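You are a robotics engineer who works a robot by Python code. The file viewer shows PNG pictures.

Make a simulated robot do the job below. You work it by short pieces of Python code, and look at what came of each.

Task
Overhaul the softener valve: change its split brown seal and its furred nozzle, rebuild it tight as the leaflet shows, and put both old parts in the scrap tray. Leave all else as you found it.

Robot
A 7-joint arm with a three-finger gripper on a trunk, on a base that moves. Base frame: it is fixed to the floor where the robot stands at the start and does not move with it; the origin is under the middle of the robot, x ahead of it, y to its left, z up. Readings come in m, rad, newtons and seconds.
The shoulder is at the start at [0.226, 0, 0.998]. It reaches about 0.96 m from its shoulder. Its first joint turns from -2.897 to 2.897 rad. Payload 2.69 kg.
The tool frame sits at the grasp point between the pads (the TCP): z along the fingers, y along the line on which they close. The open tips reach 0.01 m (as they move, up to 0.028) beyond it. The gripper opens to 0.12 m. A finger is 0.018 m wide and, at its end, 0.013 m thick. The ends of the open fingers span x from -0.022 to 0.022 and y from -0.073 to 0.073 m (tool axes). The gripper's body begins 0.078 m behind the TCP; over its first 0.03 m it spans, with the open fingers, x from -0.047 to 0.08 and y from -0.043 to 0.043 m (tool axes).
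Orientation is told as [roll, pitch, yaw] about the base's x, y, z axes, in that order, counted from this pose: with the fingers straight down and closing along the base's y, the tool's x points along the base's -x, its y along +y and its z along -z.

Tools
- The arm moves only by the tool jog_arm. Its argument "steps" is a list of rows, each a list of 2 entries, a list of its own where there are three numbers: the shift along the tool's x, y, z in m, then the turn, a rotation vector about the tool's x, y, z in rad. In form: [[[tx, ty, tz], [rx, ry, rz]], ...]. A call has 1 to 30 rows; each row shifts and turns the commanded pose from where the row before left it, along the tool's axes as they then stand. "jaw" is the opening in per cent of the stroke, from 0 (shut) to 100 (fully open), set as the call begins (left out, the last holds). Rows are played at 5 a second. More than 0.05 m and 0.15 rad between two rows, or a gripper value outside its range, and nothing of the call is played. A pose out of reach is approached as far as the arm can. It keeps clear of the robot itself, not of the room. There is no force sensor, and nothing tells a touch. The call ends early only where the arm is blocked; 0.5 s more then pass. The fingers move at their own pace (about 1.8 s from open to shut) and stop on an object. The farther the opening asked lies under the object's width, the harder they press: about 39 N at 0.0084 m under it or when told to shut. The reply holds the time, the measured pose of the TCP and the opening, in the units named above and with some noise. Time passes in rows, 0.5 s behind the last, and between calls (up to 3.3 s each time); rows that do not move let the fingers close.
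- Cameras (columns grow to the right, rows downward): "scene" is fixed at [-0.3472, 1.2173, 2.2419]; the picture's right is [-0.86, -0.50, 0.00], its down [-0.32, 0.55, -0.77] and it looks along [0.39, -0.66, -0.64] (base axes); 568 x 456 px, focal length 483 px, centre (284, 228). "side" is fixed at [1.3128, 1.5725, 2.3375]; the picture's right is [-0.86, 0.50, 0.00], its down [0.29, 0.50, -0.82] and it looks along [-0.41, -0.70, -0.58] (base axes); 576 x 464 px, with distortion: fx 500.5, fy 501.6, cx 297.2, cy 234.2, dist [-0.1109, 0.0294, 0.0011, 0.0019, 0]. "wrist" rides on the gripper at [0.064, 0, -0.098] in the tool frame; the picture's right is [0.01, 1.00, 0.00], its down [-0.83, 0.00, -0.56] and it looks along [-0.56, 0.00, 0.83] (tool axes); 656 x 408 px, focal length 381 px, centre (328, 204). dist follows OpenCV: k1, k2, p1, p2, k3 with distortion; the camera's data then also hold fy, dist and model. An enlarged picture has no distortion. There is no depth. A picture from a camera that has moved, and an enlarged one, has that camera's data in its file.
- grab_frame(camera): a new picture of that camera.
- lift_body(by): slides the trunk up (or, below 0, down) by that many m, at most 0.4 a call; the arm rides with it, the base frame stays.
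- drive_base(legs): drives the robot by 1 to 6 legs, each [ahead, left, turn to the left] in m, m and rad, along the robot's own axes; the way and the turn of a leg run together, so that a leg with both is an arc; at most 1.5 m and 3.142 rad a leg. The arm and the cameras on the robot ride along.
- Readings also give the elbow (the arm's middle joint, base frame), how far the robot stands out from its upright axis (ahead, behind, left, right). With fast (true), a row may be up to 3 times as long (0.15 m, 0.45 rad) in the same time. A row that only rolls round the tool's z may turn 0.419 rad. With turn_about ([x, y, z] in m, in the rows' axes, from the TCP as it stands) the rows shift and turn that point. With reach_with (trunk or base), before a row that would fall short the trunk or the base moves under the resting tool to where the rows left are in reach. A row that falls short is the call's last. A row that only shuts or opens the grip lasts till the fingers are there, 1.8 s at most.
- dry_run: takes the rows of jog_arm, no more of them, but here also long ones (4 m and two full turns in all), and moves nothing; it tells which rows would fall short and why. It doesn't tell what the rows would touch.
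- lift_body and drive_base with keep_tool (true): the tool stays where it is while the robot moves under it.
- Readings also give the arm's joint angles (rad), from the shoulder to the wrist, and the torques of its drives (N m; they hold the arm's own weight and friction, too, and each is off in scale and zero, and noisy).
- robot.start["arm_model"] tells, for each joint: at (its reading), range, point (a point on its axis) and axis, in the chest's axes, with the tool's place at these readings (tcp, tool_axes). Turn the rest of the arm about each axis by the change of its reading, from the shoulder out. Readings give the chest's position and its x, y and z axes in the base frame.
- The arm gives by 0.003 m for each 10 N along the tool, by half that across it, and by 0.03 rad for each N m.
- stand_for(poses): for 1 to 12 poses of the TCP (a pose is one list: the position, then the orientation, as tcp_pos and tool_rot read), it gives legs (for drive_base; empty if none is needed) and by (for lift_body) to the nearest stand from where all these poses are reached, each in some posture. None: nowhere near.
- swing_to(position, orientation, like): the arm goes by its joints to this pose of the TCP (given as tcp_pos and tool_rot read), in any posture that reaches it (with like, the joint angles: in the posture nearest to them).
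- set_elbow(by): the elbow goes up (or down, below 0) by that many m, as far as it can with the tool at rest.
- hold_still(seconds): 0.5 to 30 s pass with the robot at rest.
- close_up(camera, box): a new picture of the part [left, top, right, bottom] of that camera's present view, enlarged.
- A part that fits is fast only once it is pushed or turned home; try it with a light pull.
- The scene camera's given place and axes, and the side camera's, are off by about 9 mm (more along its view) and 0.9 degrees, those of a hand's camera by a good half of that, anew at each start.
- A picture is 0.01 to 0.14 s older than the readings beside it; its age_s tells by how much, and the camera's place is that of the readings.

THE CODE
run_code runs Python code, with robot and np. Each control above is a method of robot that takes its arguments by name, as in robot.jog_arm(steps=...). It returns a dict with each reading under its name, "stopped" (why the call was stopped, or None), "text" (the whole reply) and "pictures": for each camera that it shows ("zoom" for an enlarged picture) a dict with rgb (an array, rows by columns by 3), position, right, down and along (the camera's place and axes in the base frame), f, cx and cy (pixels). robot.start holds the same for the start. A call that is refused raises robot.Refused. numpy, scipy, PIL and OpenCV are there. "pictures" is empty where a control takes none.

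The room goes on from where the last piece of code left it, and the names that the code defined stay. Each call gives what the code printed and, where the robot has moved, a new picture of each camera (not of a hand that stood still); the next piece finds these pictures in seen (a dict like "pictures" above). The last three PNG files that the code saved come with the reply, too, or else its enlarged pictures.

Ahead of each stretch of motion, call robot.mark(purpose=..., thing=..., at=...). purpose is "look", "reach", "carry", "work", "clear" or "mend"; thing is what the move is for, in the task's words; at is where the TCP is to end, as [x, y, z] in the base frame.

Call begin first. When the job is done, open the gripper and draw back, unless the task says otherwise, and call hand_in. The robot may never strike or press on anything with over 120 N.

Request:
begin()

```text
The code runs in /workdir/runs/start0.
time_s: 0.0
tcp_pos: [0.3088, 0.3897, 1.0362]
tool_rot: [-0.001, 0.0, 0.0]
gripper_width: 0.1201
joint angles: [-0.316, 1.946, -1.087, 1.873, -1.044, 1.88, -0.775]
joint torques: [-0.06, 15.15, 7.47, -3.02, -0.15, -0.18, -0.03]
elbow: [0.5297, 0.1282, 1.1447]
trunk travel left (down, up): [-0.575, 0.038]
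robot x, y, heading: [-0.0001, 0.0018, 0.003]
stands out: [0.602, 0.306, 0.471, 0.306]
chest position: [0.1252, -0.0003, 0.9982]
chest axes: [[1.0, 0.0, 0.0], [0.0, 1.0, 0.0], [0.0, 0.0, 1.0]]
at 0 s; pictures: scene, wrist, side
```

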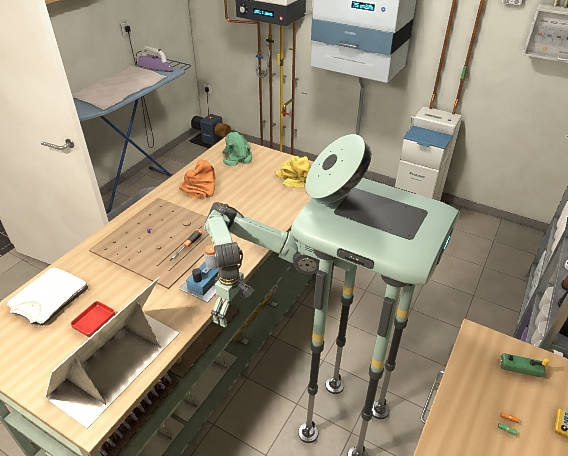

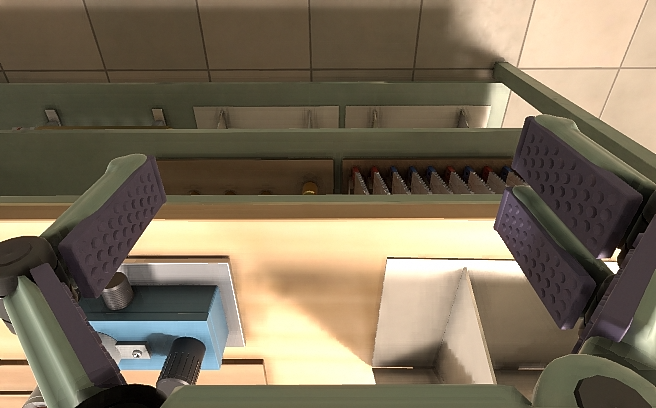

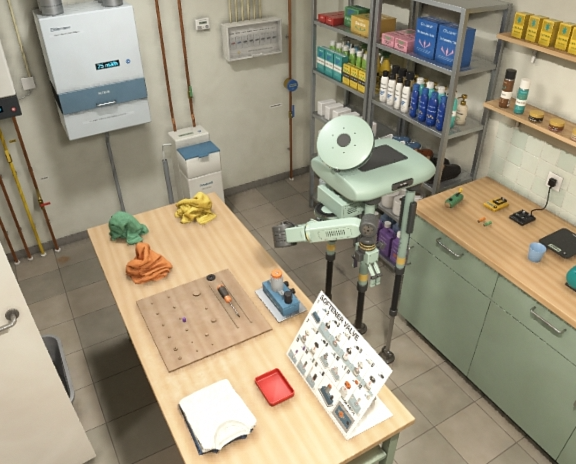

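```python
print(robot.start.keys())
print(robot.start['arm_model'])
for k,v in robot.start['pictures'].items():
    print(k,{a:b for a,b in v.items() if a!='rgb'})
from PIL import Image
def cu(cam,box,name=None):
    r=robot.close_up(camera=cam,box=box)
    p=r['pictures']['zoom']
    if name: Image.fromarray(p['rgb']).save(name)
    return p
p=cu('side',[280,285,400,440],'a.png');print(p['rgb'].shape)
p=cu('side',[130,255,310,380],'b.png')
p=cu('scene',[85,190,245,310],'c.png')
```

```text
dict_keys(['stopped', 'text', 'time_s', 'tcp_pos', 'tool_rot', 'gripper_width', 'joint angles', 'joint torques', 'elbow', 'trunk travel left (down, up)', 'robot x, y, heading', 'stands out', 'chest position', 'chest axes', 'pictures', 'arm_model'])
{'at': [-0.31573, 1.94674, -1.08682, 1.87326, -1.04336, 1.87902, -0.77528], 'range': [[-2.86234, 2.86234], [-1.15192, 2.16421], [-2.56563, 2.56563], [0.03491, 2.56563], [-2.86234, 2.86234], [-2.00713, 2.00713], [-3.00197, 3.00197]], 'point': [[0.1, 0.0, 0.1], [0.1, 0.0, 0.0], [0.1955, 0.0312, 0.0397], [0.4029, 0.1318, 0.1474], [0.3496, 0.2266, 0.1994], [0.183, 0.3898, 0.2737], [0.183, 0.3898, 0.2037]], 'axis': [[0.0, 0.0, -1.0], [0.3106, -0.9506, 0.0], [0.8842, 0.2889, 0.3672], [-0.1645, -0.5432, 0.8234], [-0.6808, 0.6666, 0.3038], [-0.6996, -0.7146, 0.0002], [-0.0004, 0.0001, -1.0]], 'slides': [False, False, False, False, False, False, False], 'tcp': [0.1829, 0.3898, 0.0383], 'tool_axes': [[-1.0, -0.0005, 0.0004], [-0.0005, 1.0, 0.0001], [-0.0004, 0.0001, -1.0]]}
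scene {'position': array([-0.3472,  1.2173,  2.2419]), 'right': array([-0.8639, -0.5037,  0.    ]), 'down': array([-0.3223,  0.5528, -0.7684]), 'along': array([ 0.387 , -0.6638, -0.64  ]), 'f': 482.9, 'cx': 284.0, 'cy': 228.0, 'age_s': 0.064}
wrist {'position': array([0.2452, 0.3897, 1.1355]), 'right': array([-3.8e-03,  1.0e+00,  1.0e-04]), 'down': array([0.8318, 0.0031, 0.5551]), 'along': array([ 0.5551,  0.0022, -0.8318]), 'f': 380.9, 'cx': 328.0, 'cy': 204.0, 'age_s': 0.029}
side {'position': array([1.3128, 1.5725, 2.3375]), 'right': array([-0.8633,  0.5047,  0.    ]), 'down': array([ 0.2923,  0.4999, -0.8153]), 'along': array([-0.4115, -0.7038, -0.579 ]), 'f': 500.5, 'cx': 297.2, 'cy': 234.2, 'fy': 501.6, 'dist': array([-0.1109,  0.0294,  0.0011,  0.0019,  0.    ]), 'model': 'radial', 'age_s': 0.053}
(461, 576, 3)
at 0 s; pictures: a.png, b.png, c.png
```

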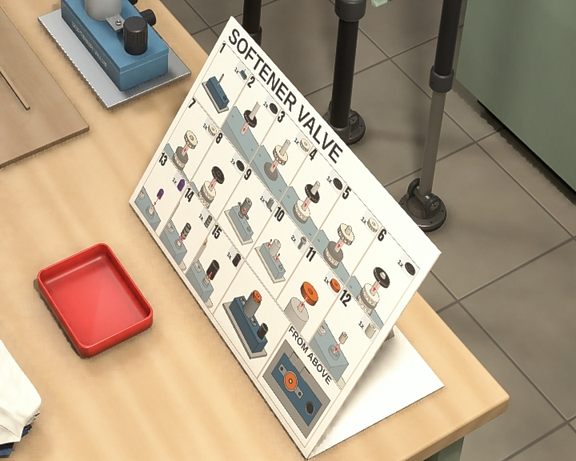

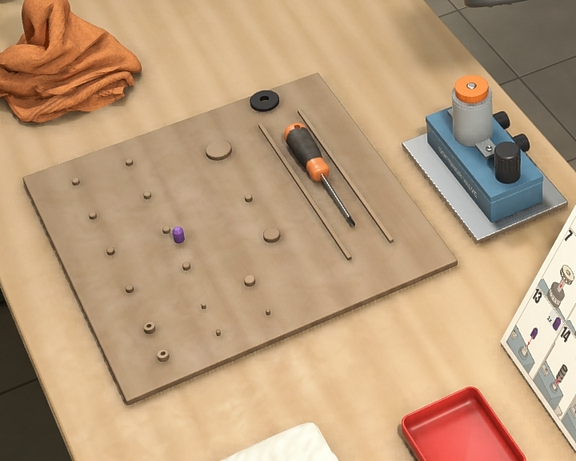

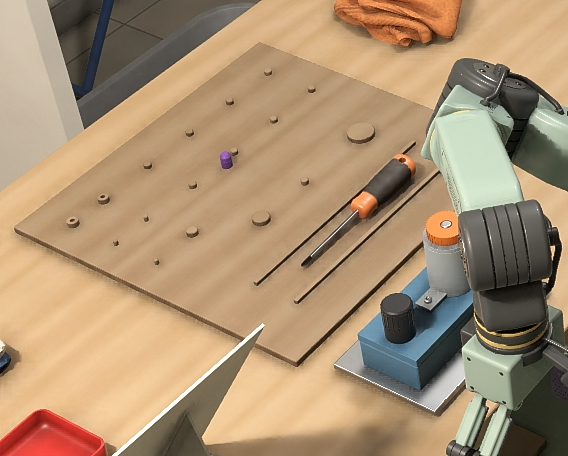

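```python
import cv2
ps={}
for n,b in dict(a=[284,286,360,347],b=[284,330,360,391],c=[324,330,400,391],d=[310,380,386,441]).items():
    ps[n]=cu('side',b)
    print({a:b for a,b in ps[n].items() if a!='rgb'})
Image.fromarray(np.vstack([np.hstack([ps['a']['rgb'],ps['c']['rgb']]),np.hstack([ps['b']['rgb'],ps['d']['rgb']])])).save('a.png')
p=cu('side',[250,260,312,325],'b.png')
```

```text
{'position': array([1.3128, 1.5725, 2.3375]), 'right': array([-0.8633,  0.5047,  0.    ]), 'down': array([ 0.2923,  0.4999, -0.8153]), 'along': array([-0.4115, -0.7038, -0.579 ]), 'f': 3754.9, 'cx': 101.0, 'cy': -388.5, 'age_s': 0.053}
{'position': array([1.3128, 1.5725, 2.3375]), 'right': array([-0.8633,  0.5047,  0.    ]), 'down': array([ 0.2923,  0.4999, -0.8153]), 'along': array([-0.4115, -0.7038, -0.579 ]), 'f': 3706.8, 'cx': 103.0, 'cy': -710.7, 'age_s': 0.053}
{'position': array([1.3128, 1.5725, 2.3375]), 'right': array([-0.8633,  0.5047,  0.    ]), 'down': array([ 0.2923,  0.4999, -0.8153]), 'along': array([-0.4115, -0.7038, -0.579 ]), 'f': 3680.6, 'cx': -193.7, 'cy': -705.6, 'age_s': 0.053}
{'position': array([1.3128, 1.5725, 2.3375]), 'right': array([-0.8633,  0.5047,  0.    ]), 'down': array([ 0.2923,  0.4999, -0.8153]), 'along': array([-0.4115, -0.7038, -0.579 ]), 'f': 3614.2, 'cx': -85.1, 'cy': -1059.8, 'age_s': 0.053}
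at 0 s; pictures: a.png, b.png
```

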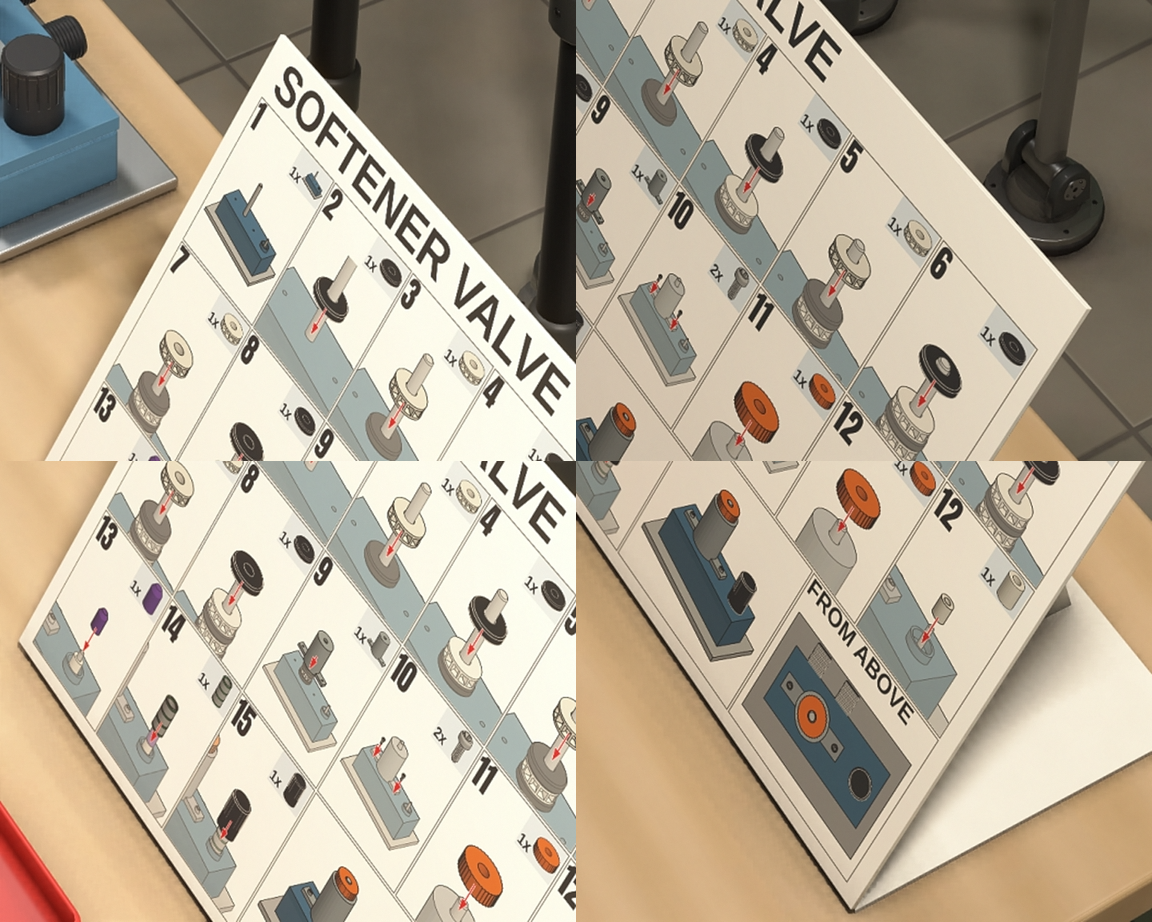

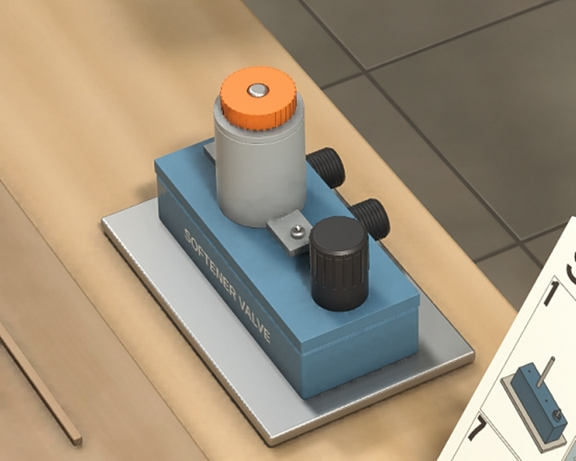

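```python
def ray(p,u,v):
    d=p['right']*(u-p['cx'])/p['f']+p['down']*(v-p['cy'])/p['f']+p['along']
    return d/np.linalg.norm(d)
def proj(p,X):
    X=np.asarray(X,float)-p['position']
    z=X@p['along']
    return np.stack([p['cx']+p['f']*(X@p['right'])/z,p['cy']+p['f']*(X@p['down'])/z],-1)
def onz(p,u,v,z):
    d=ray(p,u,v); return p['position']+d*(z-p['position'][2])/d[2]
def nrm(p,u,v): return [(u-p['cx'])/p['f'],(v-p['cy'])/p['f']]
src=np.float32([nrm(ps['a'],282,34),nrm(ps['c'],1090-576,307),nrm(ps['d'],853-576,910-461),nrm(ps['b'],19,645-461)])
W,H=1800,1400
Hm=cv2.getPerspectiveTransform(np.float32([[0,0],[W,0],[W,H],[0,H]]),src)
acc=np.zeros((H,W,3));wt=np.zeros((H,W,1))
for x in range(280,380,24):
  for y in range(284,420,22):
    p=cu('side',[x,y,x+50,y+40])
    K=np.array([[p['f'],0,p['cx']],[0,p['f'],p['cy']],[0,0,1]])
    im=p['rgb'].astype(np.float32)
    h,w=im.shape[:2]
    m=np.outer(np.hanning(h),np.hanning(w)).astype(np.float32)**2
    a=cv2.warpPerspective(im,K@Hm,(W,H),flags=cv2.INTER_CUBIC|cv2.WARP_INVERSE_MAP)
    mm=cv2.warpPerspective(m,K@Hm,(W,H),flags=cv2.INTER_LINEAR|cv2.WARP_INVERSE_MAP)[...,None]
    acc+=a*mm;wt+=mm
leaf=np.clip(acc/(wt+1e-9),0,255).astype(np.uint8)
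Image.fromarray(leaf).save('a.png')
```

```text
at 0 s; pictures: a.png
```

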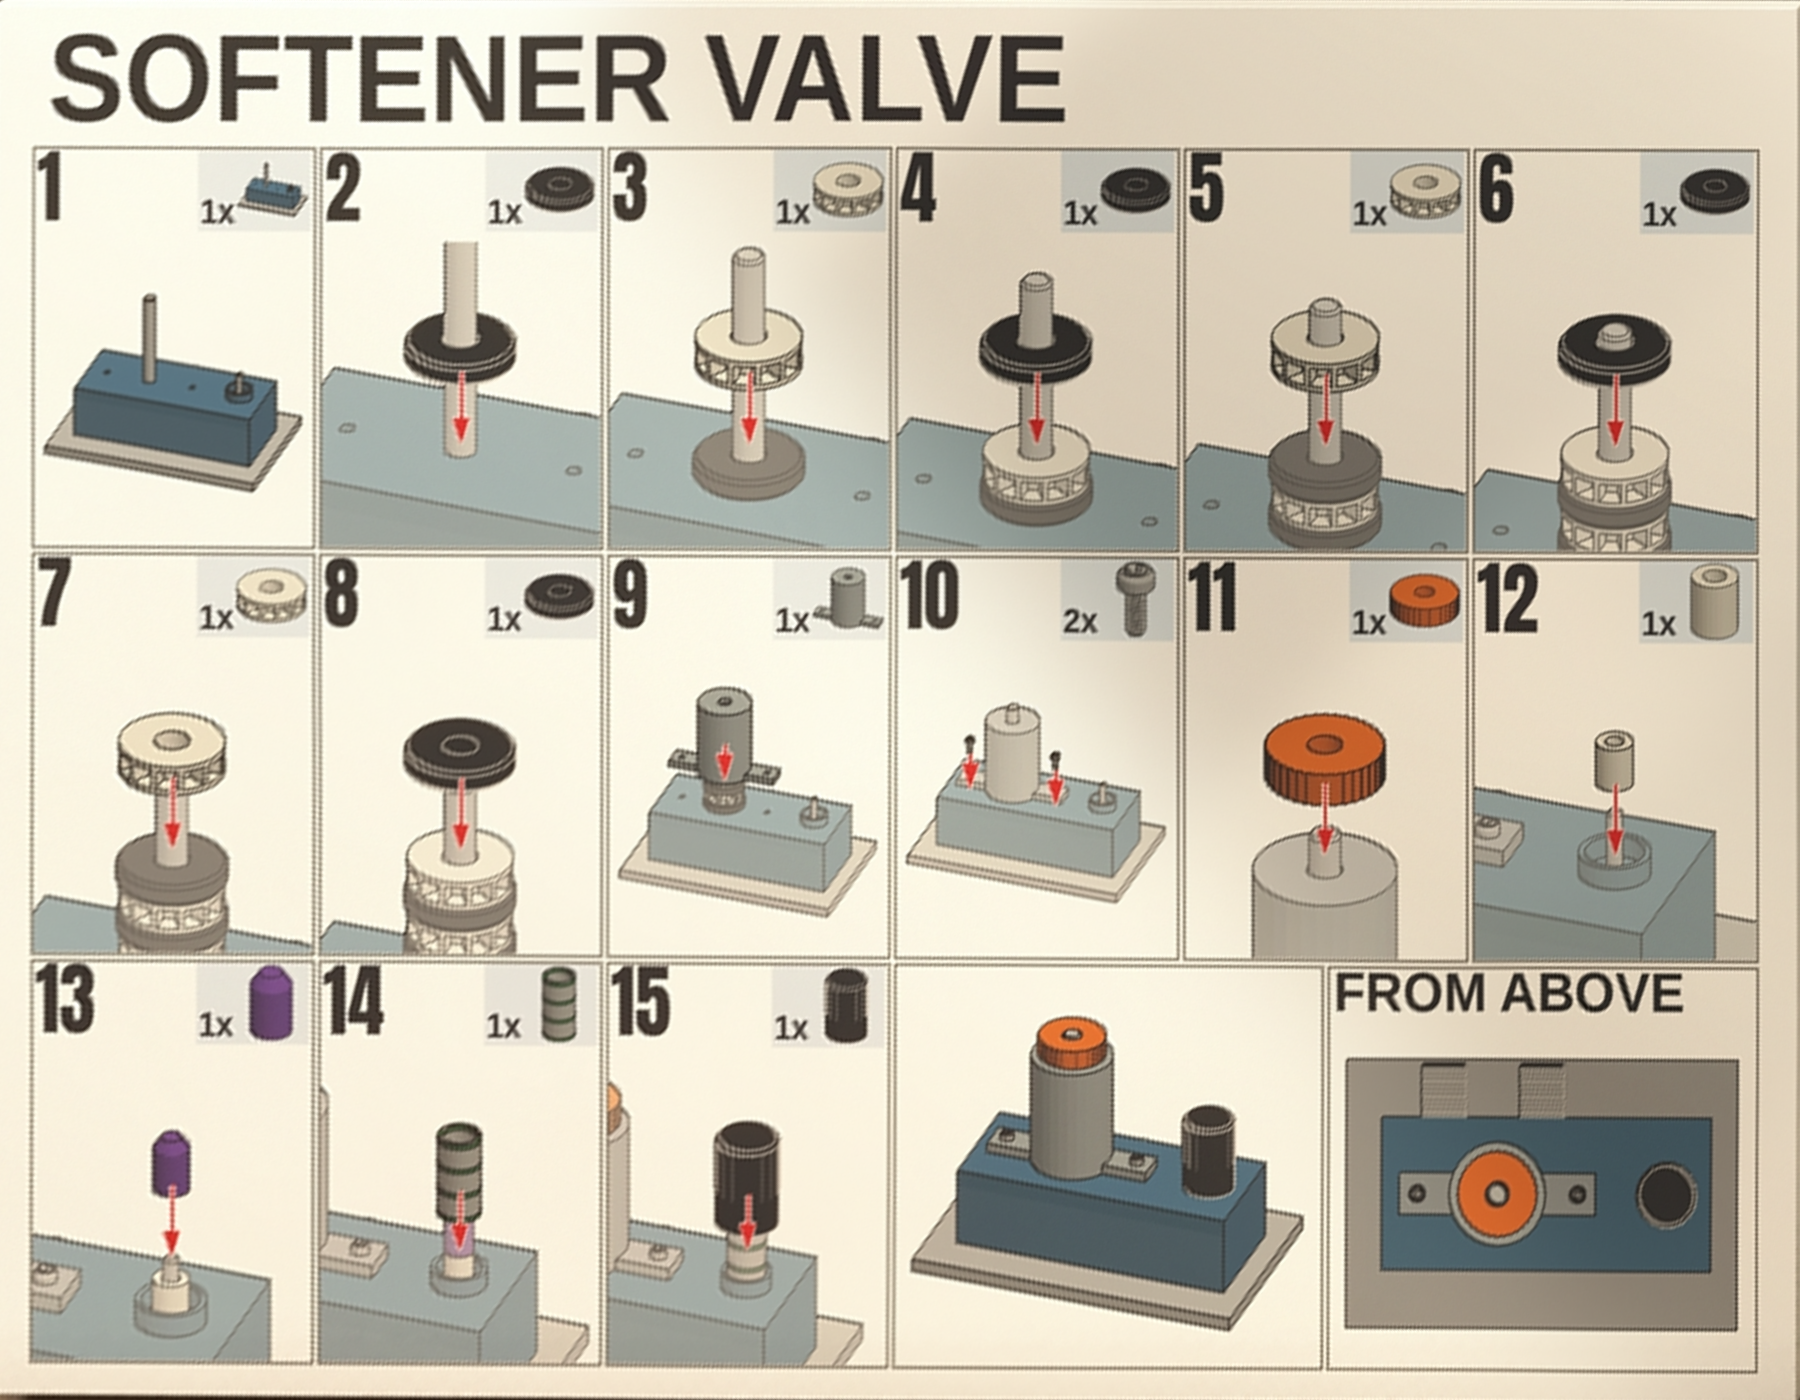

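```python
Image.fromarray(leaf).save('leaf.png')
S1=cu('side',[130,262,230,342]);S2=cu('side',[135,300,235,380]);S3=cu('side',[195,262,295,342])
C1=cu('scene',[85,190,185,270]);C2=cu('scene',[140,215,240,305])
print(C1['rgb'].shape,C2['rgb'].shape,S1['rgb'].shape)
def up(p,s=2): return cv2.resize(p['rgb'],None,fx=s,fy=s,interpolation=cv2.INTER_CUBIC)
Image.fromarray(up(S3)).save('a.png');Image.fromarray(up(S2)).save('b.png');Image.fromarray(up(C2)).save('c.png')
```

```text
(456, 568, 3) (456, 568, 3) (461, 576, 3)
at 0 s; pictures: a.png, b.png, c.png
```

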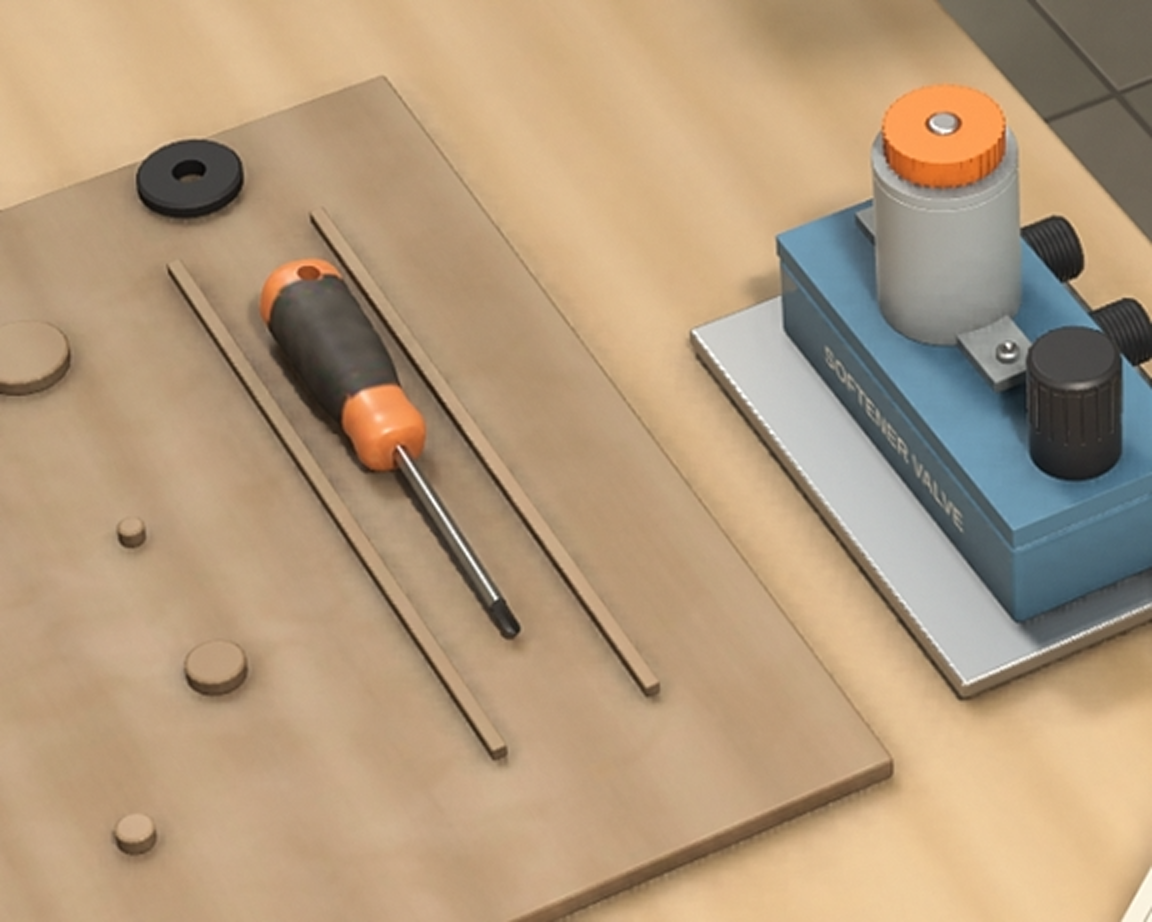

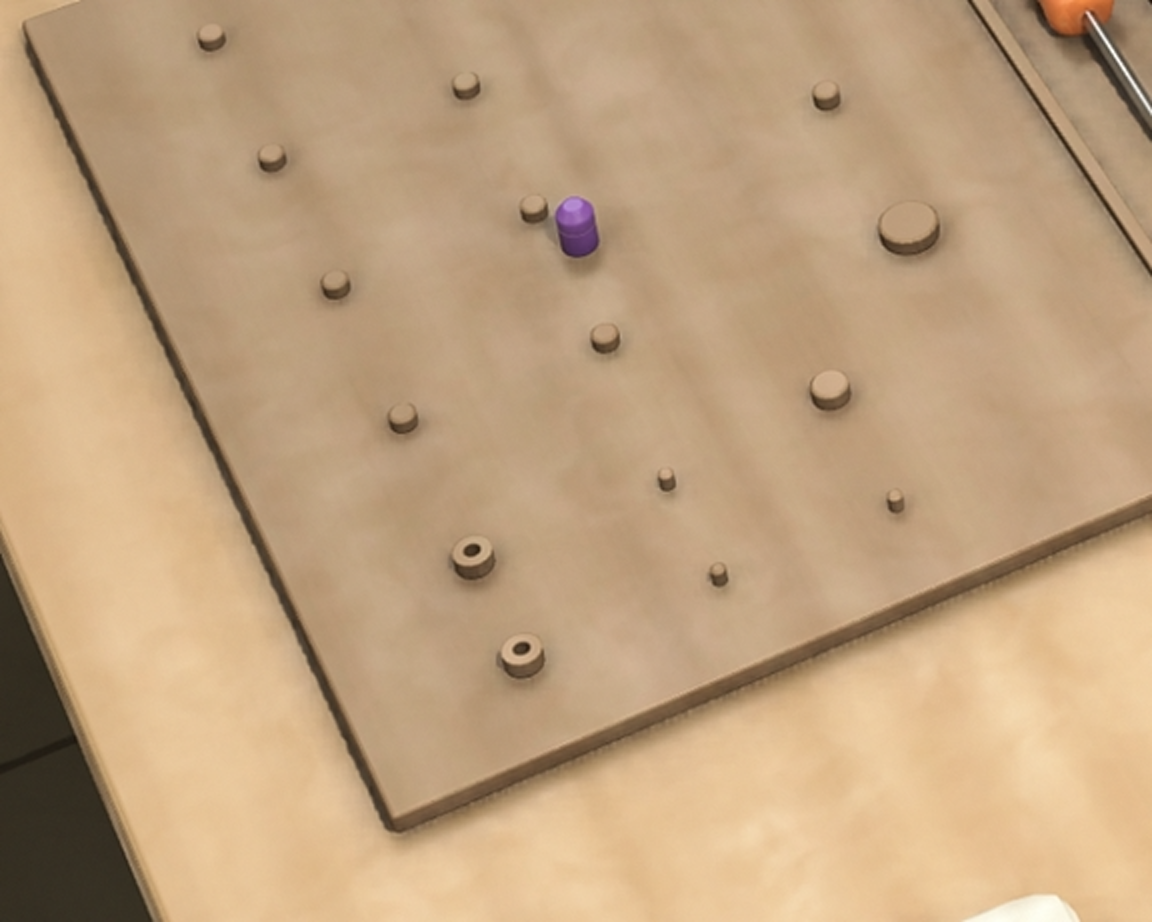

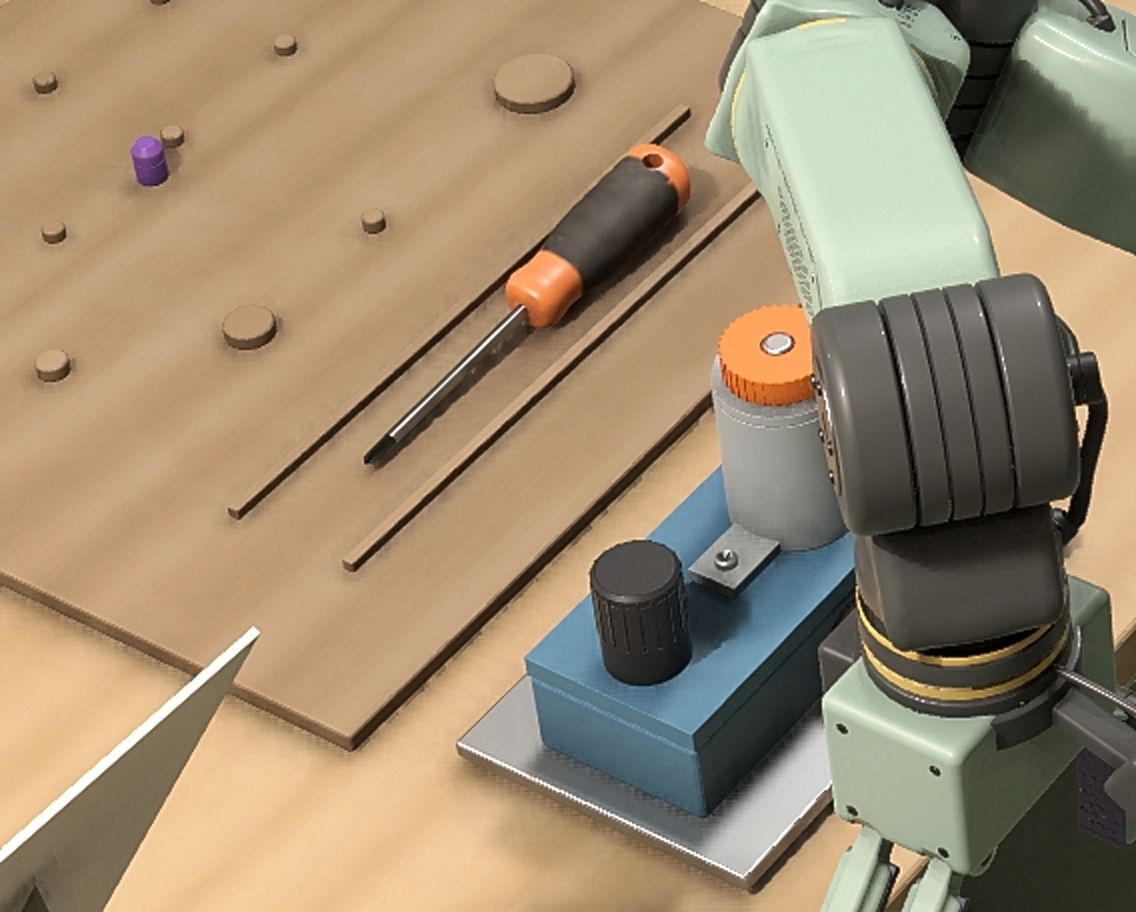

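```python
def tri(obs):
    A=np.zeros((3,3));b=np.zeros(3)
    for p,u,v in obs:
        d=ray(p,u,v);M=np.eye(3)-np.outer(d,d);A+=M;b+=M@p['position']
    X=np.linalg.solve(A,b)
    res=[np.linalg.norm(np.cross(ray(p,u,v),X-p['position'])) for p,u,v in obs]
    return X,np.array(res)
def h2(p,u,v,s=2): return (p,(u+.5)/s-.5,(v+.5)/s-.5)
np.set_printoptions(precision=4,suppress=True,linewidth=160)
pts=dict(rod=((943,122),(777,343)),cap=((1074,359),(636,570)),screwL=((1008,349),(726,557)),bodyc=((1012,531),(525,659)),plate=((964,685),(457,745)),board=((892,762),(353,738)),tip=((514,634),(367,461)),hole=((309,272),(653,161)),pegcap=((215,662),(248,323)),pegnut=((131,528),(373,217)),pegscr=((135,828),(52,361)),peghous=((28,352),(533,78)))
for k,(a,b) in pts.items():
    print(k,*tri([h2(S3,*a),h2(C2,*b)]))
print('noz',*tri([h2(S2,574,205),h2(C2,147,141)]))
print('peg',*tri([h2(S2,605,333),h2(C2,53,229)]))
for k,a in dict(p1=(211,33),p2=(272,153),p3=(335,280),p4=(403,413),s1=(472,550),s2=(521,649),q1=(466,81),q2=(534,204),q3=(605,333),t1=(666,473),t2=(718,568),t3=(895,495),c1=(24,22),c2=(396,820)).items():
    print(k,onz(*h2(S2,*a),0.86))
print('seal',onz(*h2(S3,189,171),0.86))
```

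```text
rod [0.5841 0.1702 1.0099] [0.0123 0.0123]
cap [0.5834 0.2638 0.9694] [0.0114 0.0114]
screwL [0.5834 0.215  0.9353] [0.0121 0.0121]
bodyc [0.6225 0.2885 0.9249] [0.012 0.012]
plate [0.651  0.3037 0.8768] [0.012 0.012]
board [0.6891 0.3202 0.8741] [0.0111 0.0111]
tip [0.7796 0.2046 0.8819] [0.0114 0.0114]
hole [0.7758 0.0188 0.9082] [0.0124 0.0124]
pegcap [0.8771 0.1655 0.8828] [0.0119 0.0119]
pegnut [0.8772 0.0865 0.8823] [0.0118 0.0118]
pegscr [0.931  0.2245 0.8826] [0.0114 0.0114]
peghous [ 0.876  -0.0195  0.8847] [0.0116 0.0116]
noz [0.9812 0.1094 0.8966] [0.0112 0.0112]
peg [0.9901 0.1613 0.8821] [0.0118 0.0118]
p1 [ 1.0609 -0.1026  0.86  ]
p2 [ 1.0606 -0.0272  0.86  ]
p3 [1.0608 0.0484 0.86  ]
p4 [1.0603 0.124  0.86  ]
s1 [1.0601 0.1976 0.86  ]
s2 [1.0603 0.2483 0.86  ]
q1 [ 0.9852 -0.0278  0.86  ]
q2 [0.985  0.0479 0.86  ]
q3 [0.9849 0.1233 0.86  ]
t1 [0.9897 0.1979 0.86  ]
t2 [0.9896 0.2482 0.86  ]
t3 [0.9242 0.248  0.86  ]
c1 [ 1.1212 -0.145   0.86  ]
c2 [1.12   0.2967 0.86  ]
seal [ 0.773  -0.1331  0.86  ]
at 0 s; pictures: none, as the robot has not moved
```

```python
import time,datetime
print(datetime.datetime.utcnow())
rs=[robot.grab_frame(camera='wrist') for i in range(8)]
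print(rs[0]['text'])
print(rs[0].keys())
for r in rs:
    p=r['pictures']['wrist']
    print(r.get('time_s'),r.get('tcp_pos'),r.get('tool_rot'),r.get('gripper_width'),p['position'],p['right'],p['along'])
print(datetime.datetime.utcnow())
p=cu('scene',[195,265,275,335]);Image.fromarray(up(p)).save('a.png')
p=cu('side',[335,225,405,300]);Image.fromarray(up(p)).save('b.png')
p=cu('wrist',[0,220,300,408]);Image.fromarray(up(p)).save('c.png')
print({a:b for a,b in p.items() if a!='rgb'})
```

```text
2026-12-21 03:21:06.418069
taken
dict_keys(['stopped', 'text', 'taken', 'pictures'])
None None None None [0.2452 0.3897 1.1355] [-0.0038  1.      0.0001] [ 0.5551  0.0022 -0.8318]
None None None None [0.2452 0.3897 1.1355] [-0.0038  1.      0.0001] [ 0.5551  0.0022 -0.8318]
None None None None [0.2452 0.3897 1.1355] [-0.0038  1.      0.0001] [ 0.5551  0.0022 -0.8318]
None None None None [0.2452 0.3897 1.1355] [-0.0038  1.      0.0001] [ 0.5551  0.0022 -0.8318]
None None None None [0.2452 0.3897 1.1355] [-0.0038  1.      0.0001] [ 0.5551  0.0022 -0.8318]
None None None None [0.2452 0.3897 1.1355] [-0.0038  1.      0.0001] [ 0.5551  0.0022 -0.8318]
None None None None [0.2452 0.3897 1.1355] [-0.0038  1.      0.0001] [ 0.5551  0.0022 -0.8318]
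None None None None [0.2452 0.3897 1.1355] [-0.0038  1.      0.0001] [ 0.5551  0.0022 -0.8318]
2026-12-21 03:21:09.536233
{'position': array([0.2452, 0.3897, 1.1355]), 'right': array([-0.0038,  1.    ,  0.0001]), 'down': array([0.8318, 0.0031, 0.5551]), 'along': array([ 0.5551,  0.0022, -0.8318]), 'f': 826.7, 'cx': 711.8, 'cy': -34.7, 'age_s': 0.029}
at 0 s; pictures: a.png, b.png, c.png
```

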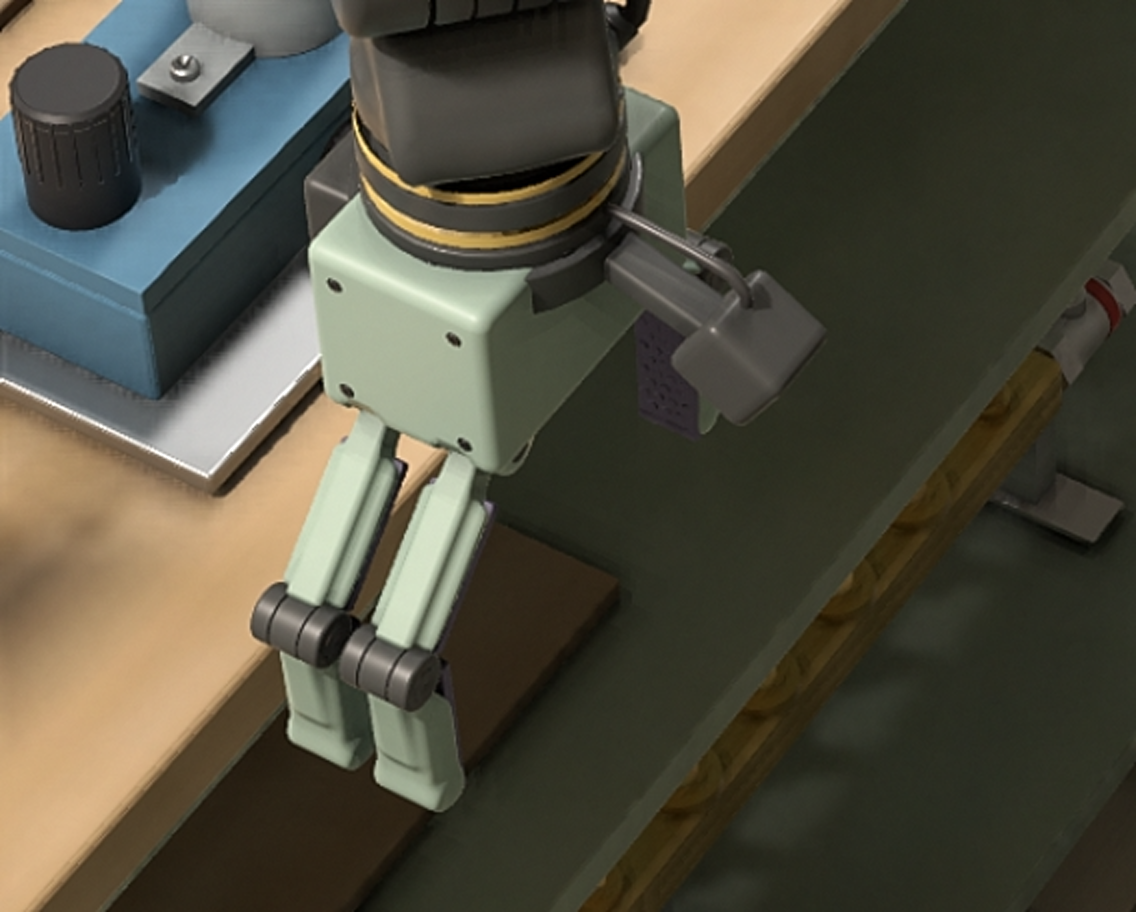

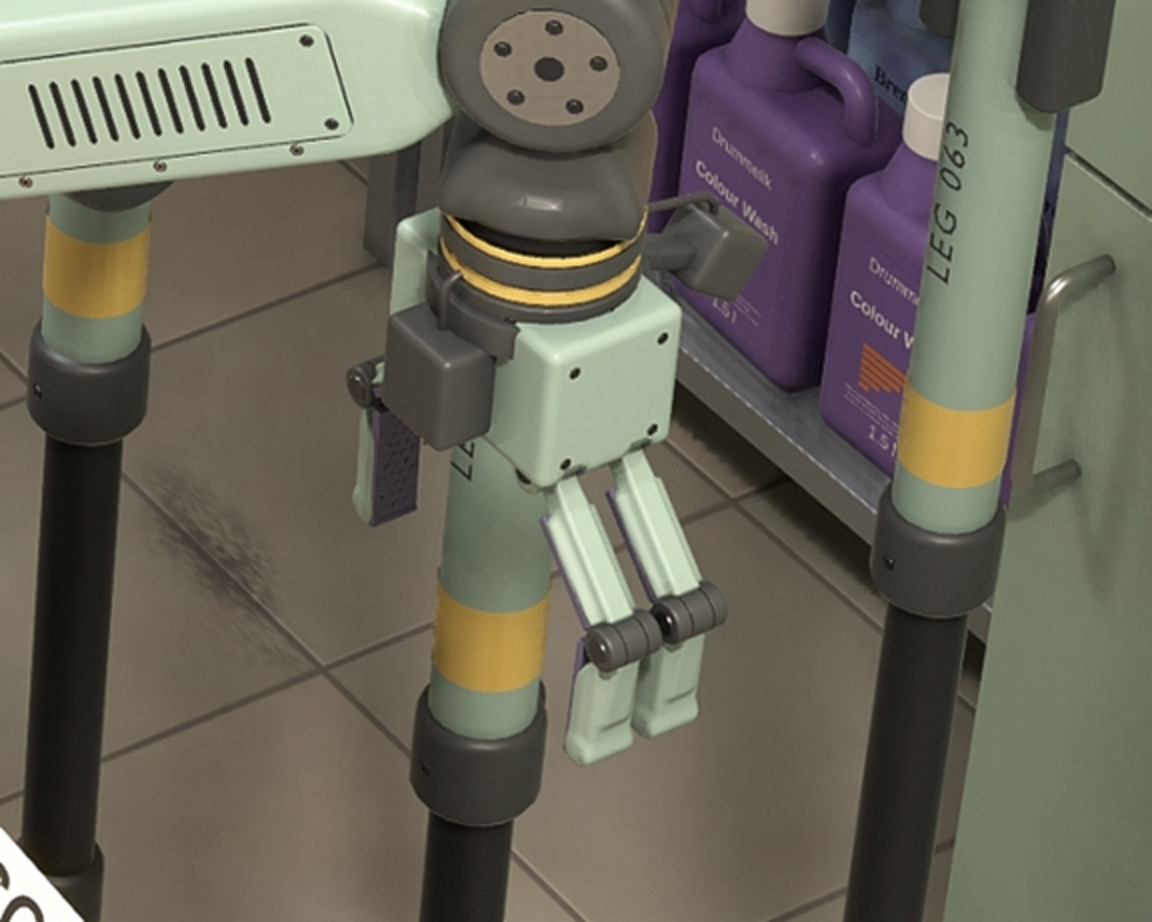

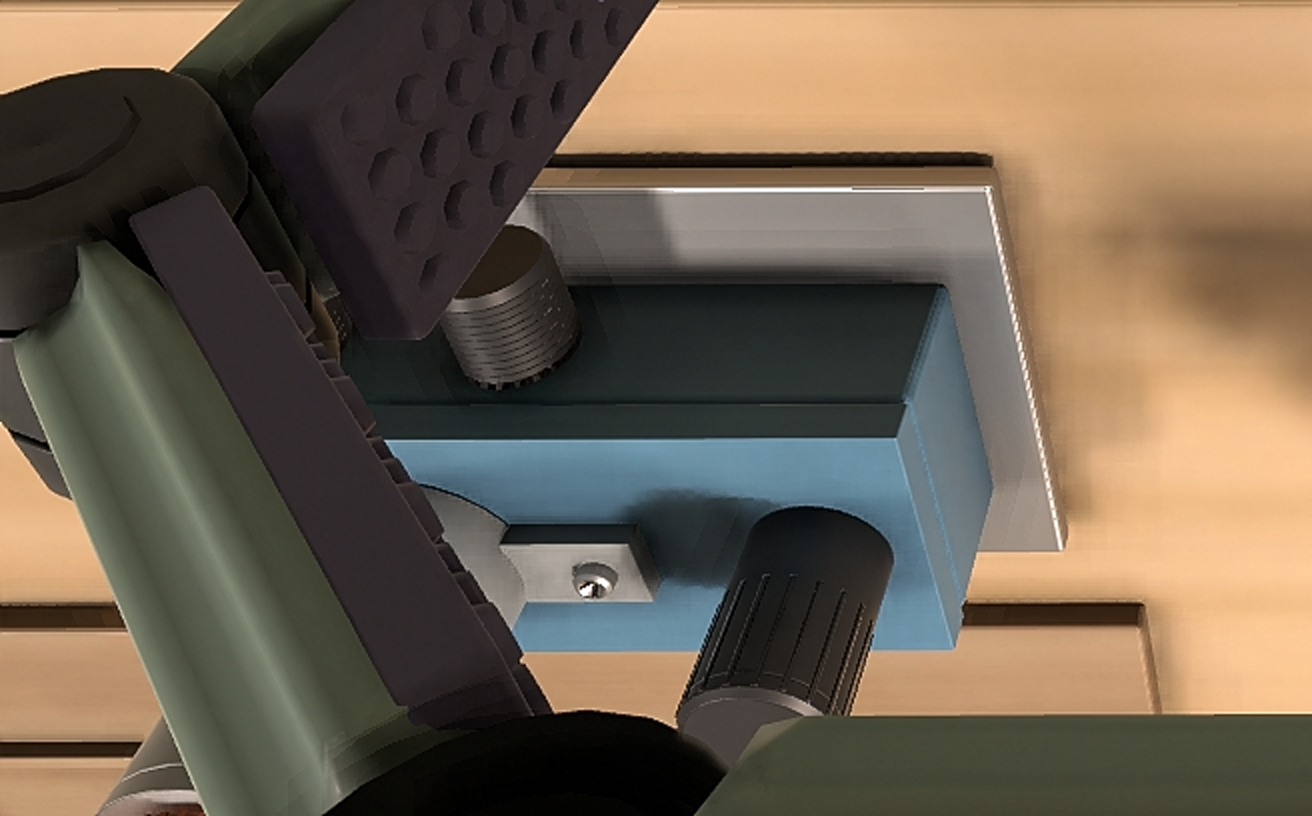

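```python
from scipy.spatial.transform import Rotation as Rot
from scipy.optimize import least_squares
AM=robot.start['arm_model']
q0=np.array(AM['at']);QR=np.array(AM['range']);PT=np.array(AM['point']);AX=np.array(AM['axis']);AX/=np.linalg.norm(AX,axis=1)[:,None]
def rv(v): return Rot.from_rotvec(v).as_matrix()
def fk(q,chest):
    R=np.eye(3);t=np.zeros(3);pts=[]
    for i in range(7):
        pts.append(R@PT[i]+t+chest)
        Ri=rv(AX[i]*(q[i]-q0[i]));t=R@(PT[i]-Ri@PT[i])+t;R=R@Ri
    return R@np.array(AM['tcp'])+t+chest,R@np.array(AM['tool_axes']).T,np.array(pts)
R0=np.diag([-1.,1,-1])
def RR(rpy): return Rot.from_euler('xyz',rpy).as_matrix()@R0
def rpy(R): return Rot.from_matrix(R@R0.T).as_euler('xyz')
def ik(p,R,chest,qs):
    def f(q):
        a,b,_=fk(q,chest);return np.r_[a-p,0.3*Rot.from_matrix(b@R.T).as_rotvec(),1e-3*(q-qs)]
    s=least_squares(f,np.clip(qs,QR[:,0]+1e-3,QR[:,1]-1e-3),bounds=(QR[:,0],QR[:,1]))
    return s.x,np.linalg.norm(s.fun[:6])
ch=np.array([0.1252,0,1.036])
for z in [1.05,1.09,1.12,1.15]:
    print(z,[(r,round(ik(np.array([0.2252+r,0,z]),R0,ch,np.array([0.8,2.0,-1,1.5,-1,1.8,0.3]))[1],3)) for r in [0.25,0.3,0.35,0.4,0.45,0.5,0.55,0.6,0.65]])
sc=robot.start['pictures']['scene'];wr=robot.start['pictures']['wrist']
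for uv in [(308,433),(334,385),(380,410)]: print('foot',onz(sc,*uv,0))
print('edge',onz(wr,300,218,0.868),onz(wr,300,200,0.868))
T1=cu('side',[240,355,310,415],'a.png');T2=cu('scene',[60,290,130,346],'b.png')
print(proj(T1,[0.83,0.53,0.88]))
print('leaflet',tri([(ps['a'],282,34),(sc,158,281)]),tri([(ps['c'],514,307),(sc,51,373)]))
```

```text
1.05 [(0.25, np.float64(0.0)), (0.3, np.float64(0.0)), (0.35, np.float64(0.0)), (0.4, np.float64(0.0)), (0.45, np.float64(0.0)), (0.5, np.float64(0.0)), (0.55, np.float64(0.0)), (0.6, np.float64(0.0)), (0.65, np.float64(0.0))]
1.09 [(0.25, np.float64(0.0)), (0.3, np.float64(0.0)), (0.35, np.float64(0.0)), (0.4, np.float64(0.0)), (0.45, np.float64(0.0)), (0.5, np.float64(0.0)), (0.55, np.float64(0.0)), (0.6, np.float64(0.0)), (0.65, np.float64(0.0))]
1.12 [(0.25, np.float64(0.0)), (0.3, np.float64(0.0)), (0.35, np.float64(0.0)), (0.4, np.float64(0.0)), (0.45, np.float64(0.0)), (0.5, np.float64(0.0)), (0.55, np.float64(0.0)), (0.6, np.float64(0.0)), (0.65, np.float64(0.001))]
1.15 [(0.25, np.float64(0.0)), (0.3, np.float64(0.0)), (0.35, np.float64(0.0)), (0.4, np.float64(0.0)), (0.45, np.float64(0.0)), (0.5, np.float64(0.0)), (0.55, np.float64(0.0)), (0.6, np.float64(0.0)), (0.65, np.float64(0.012))]
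foot [0.1337 0.1635 0.    ]
foot [ 0.1385 -0.1337  0.    ]
foot [-0.121  -0.1226  0.    ]
edge [0.4384 0.3662 0.868 ] [0.4198 0.3669 0.868 ]
[227.5023 200.8207]
leaflet (array([0.5559, 0.4676, 1.1226]), array([0.0177, 0.0177])) (array([0.5645, 0.8789, 1.1268]), array([0.012, 0.012]))
at 0 s; pictures: a.png, b.png
```

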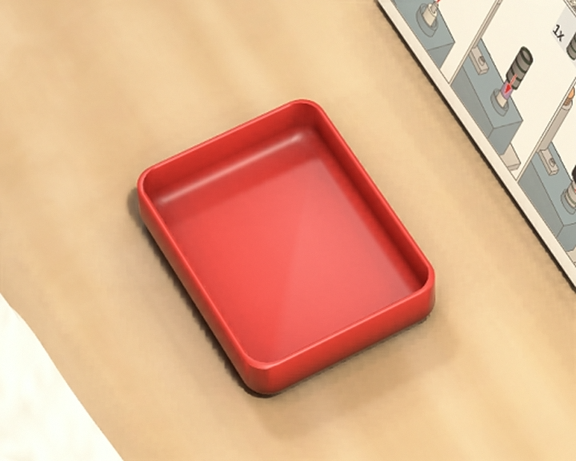

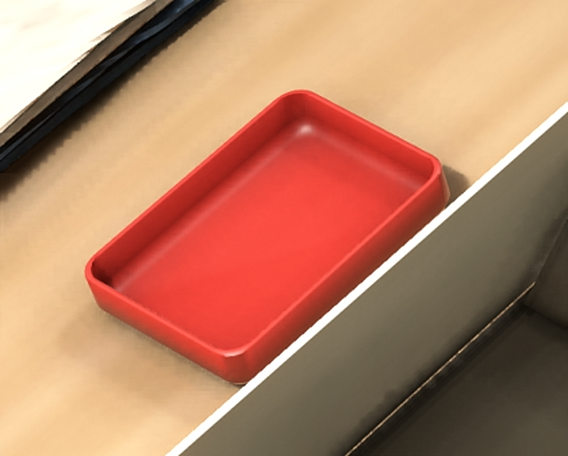

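```python
print('tray',tri([(T1,287,232),(T2,266,222)]))
F1=cu('wrist',[20,140,220,310]);F2=cu('wrist',[470,100,656,345])
for F in (F1,F2): print({a:b for a,b in F.items() if a!='rgb'})
def gam(im,g=0.6): return (255*(im/255.)**g).astype(np.uint8)
Image.fromarray(gam(up(F1))).save('a.png');Image.fromarray(gam(up(F2))).save('b.png')
import inspect
print([m for m in dir(robot) if not m.startswith('_')])
```

```text
tray (array([0.8173, 0.5794, 0.8892]), array([0.0107, 0.0107]))
{'position': array([0.2452, 0.3897, 1.1355]), 'right': array([-0.0038,  1.    ,  0.0001]), 'down': array([0.8318, 0.0031, 0.5551]), 'along': array([ 0.5551,  0.0022, -0.8318]), 'f': 914.2, 'cx': 787.2, 'cy': 153.6, 'age_s': 0.029}
{'position': array([0.2452, 0.3897, 1.1355]), 'right': array([-0.0038,  1.    ,  0.0001]), 'down': array([0.8318, 0.0031, 0.5551]), 'along': array([ 0.5551,  0.0022, -0.8318]), 'f': 634.4, 'cx': 109.8, 'cy': 173.2, 'age_s': 0.029}
['Refused', 'start']
at 0 s; pictures: a.png, b.png
```

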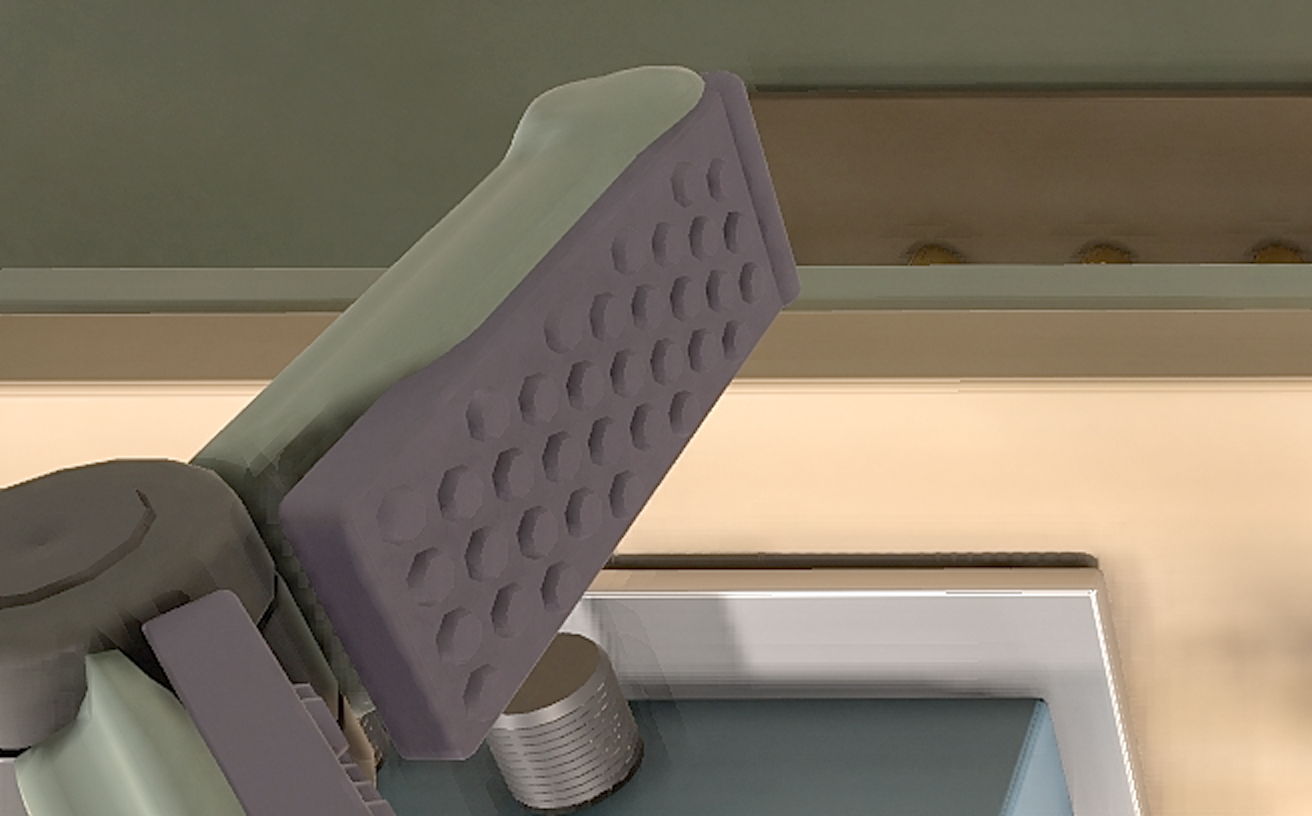

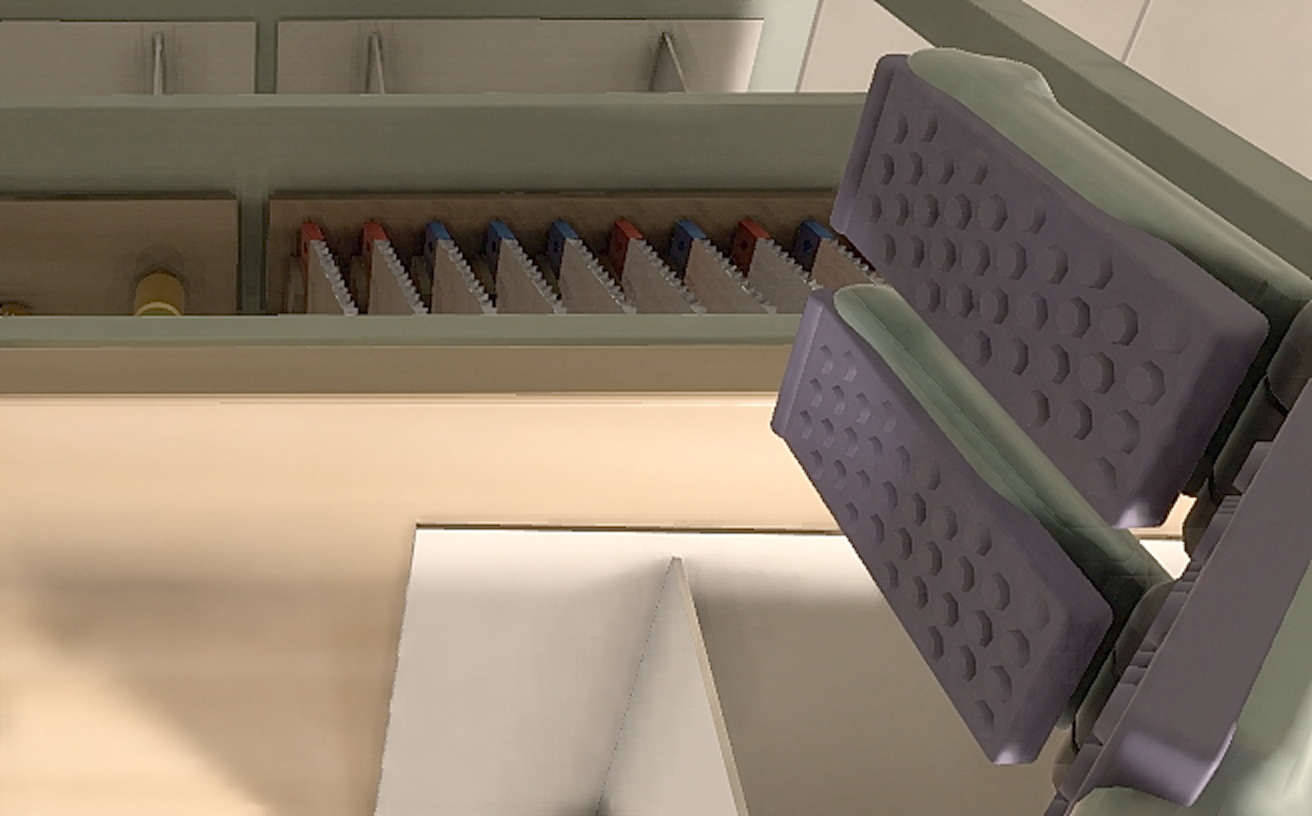

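```python
Rt=RR(robot.start['tool_rot']);pt=np.array(robot.start['tcp_pos'])
def camR(p): 
    M=np.array([p['right'],p['down'],p['along']]).T
    u,s,vt=np.linalg.svd(M);return u@vt
Rc_n=Rt.T@camR(wr);tc_n=Rt.T@(wr['position']-pt);print(Rc_n,tc_n)
def tray_(p,u,v,Rc=Rc_n): return Rc@np.array([(u-p['cx'])/p['f'],(v-p['cy'])/p['f'],1])
def ony(p,u,v,y,Rc=Rc_n,tc=np.array([0.064,0,-0.098])):
    d=tray_(p,u,v,Rc);return tc+d*(y-tc[1])/d[1]
obsF=[(F1,741,72,-.06),(F1,802,296,-.06),(F1,338,492,-.06),(F1,470,757,-.06),(F2,878,55,.06),(F2,831,226,.06),(F2,810,291,.06),(F2,770,430,.06),(F2,1228,305,.06),(F2,1118,526,.06),(F2,1078,603,.06),(F2,994,762,.06)]
for p,u,v,y in obsF: print(ony(*h2(p,u,v),y))
```

```text
[[ 0.0038 -0.8318 -0.5551]
 [ 1.      0.0025  0.003 ]
 [-0.0011 -0.5551  0.8318]] [ 0.0636 -0.0001 -0.0993]
[ 0.0045 -0.06    0.0216]
[-0.0148 -0.06    0.0215]
[ 0.0068 -0.06   -0.0288]
[-0.0121 -0.06   -0.0285]
[0.0223 0.06   0.0124]
[0.0053 0.06   0.0115]
[-0.0023  0.06    0.0117]
[-0.0195  0.06    0.0112]
[ 0.0245  0.06   -0.0341]
[ 0.0075  0.06   -0.0345]
[ 0.0004  0.06   -0.0345]
[-0.0166  0.06   -0.0345]
at 0 s; pictures: none, as the robot has not moved
```

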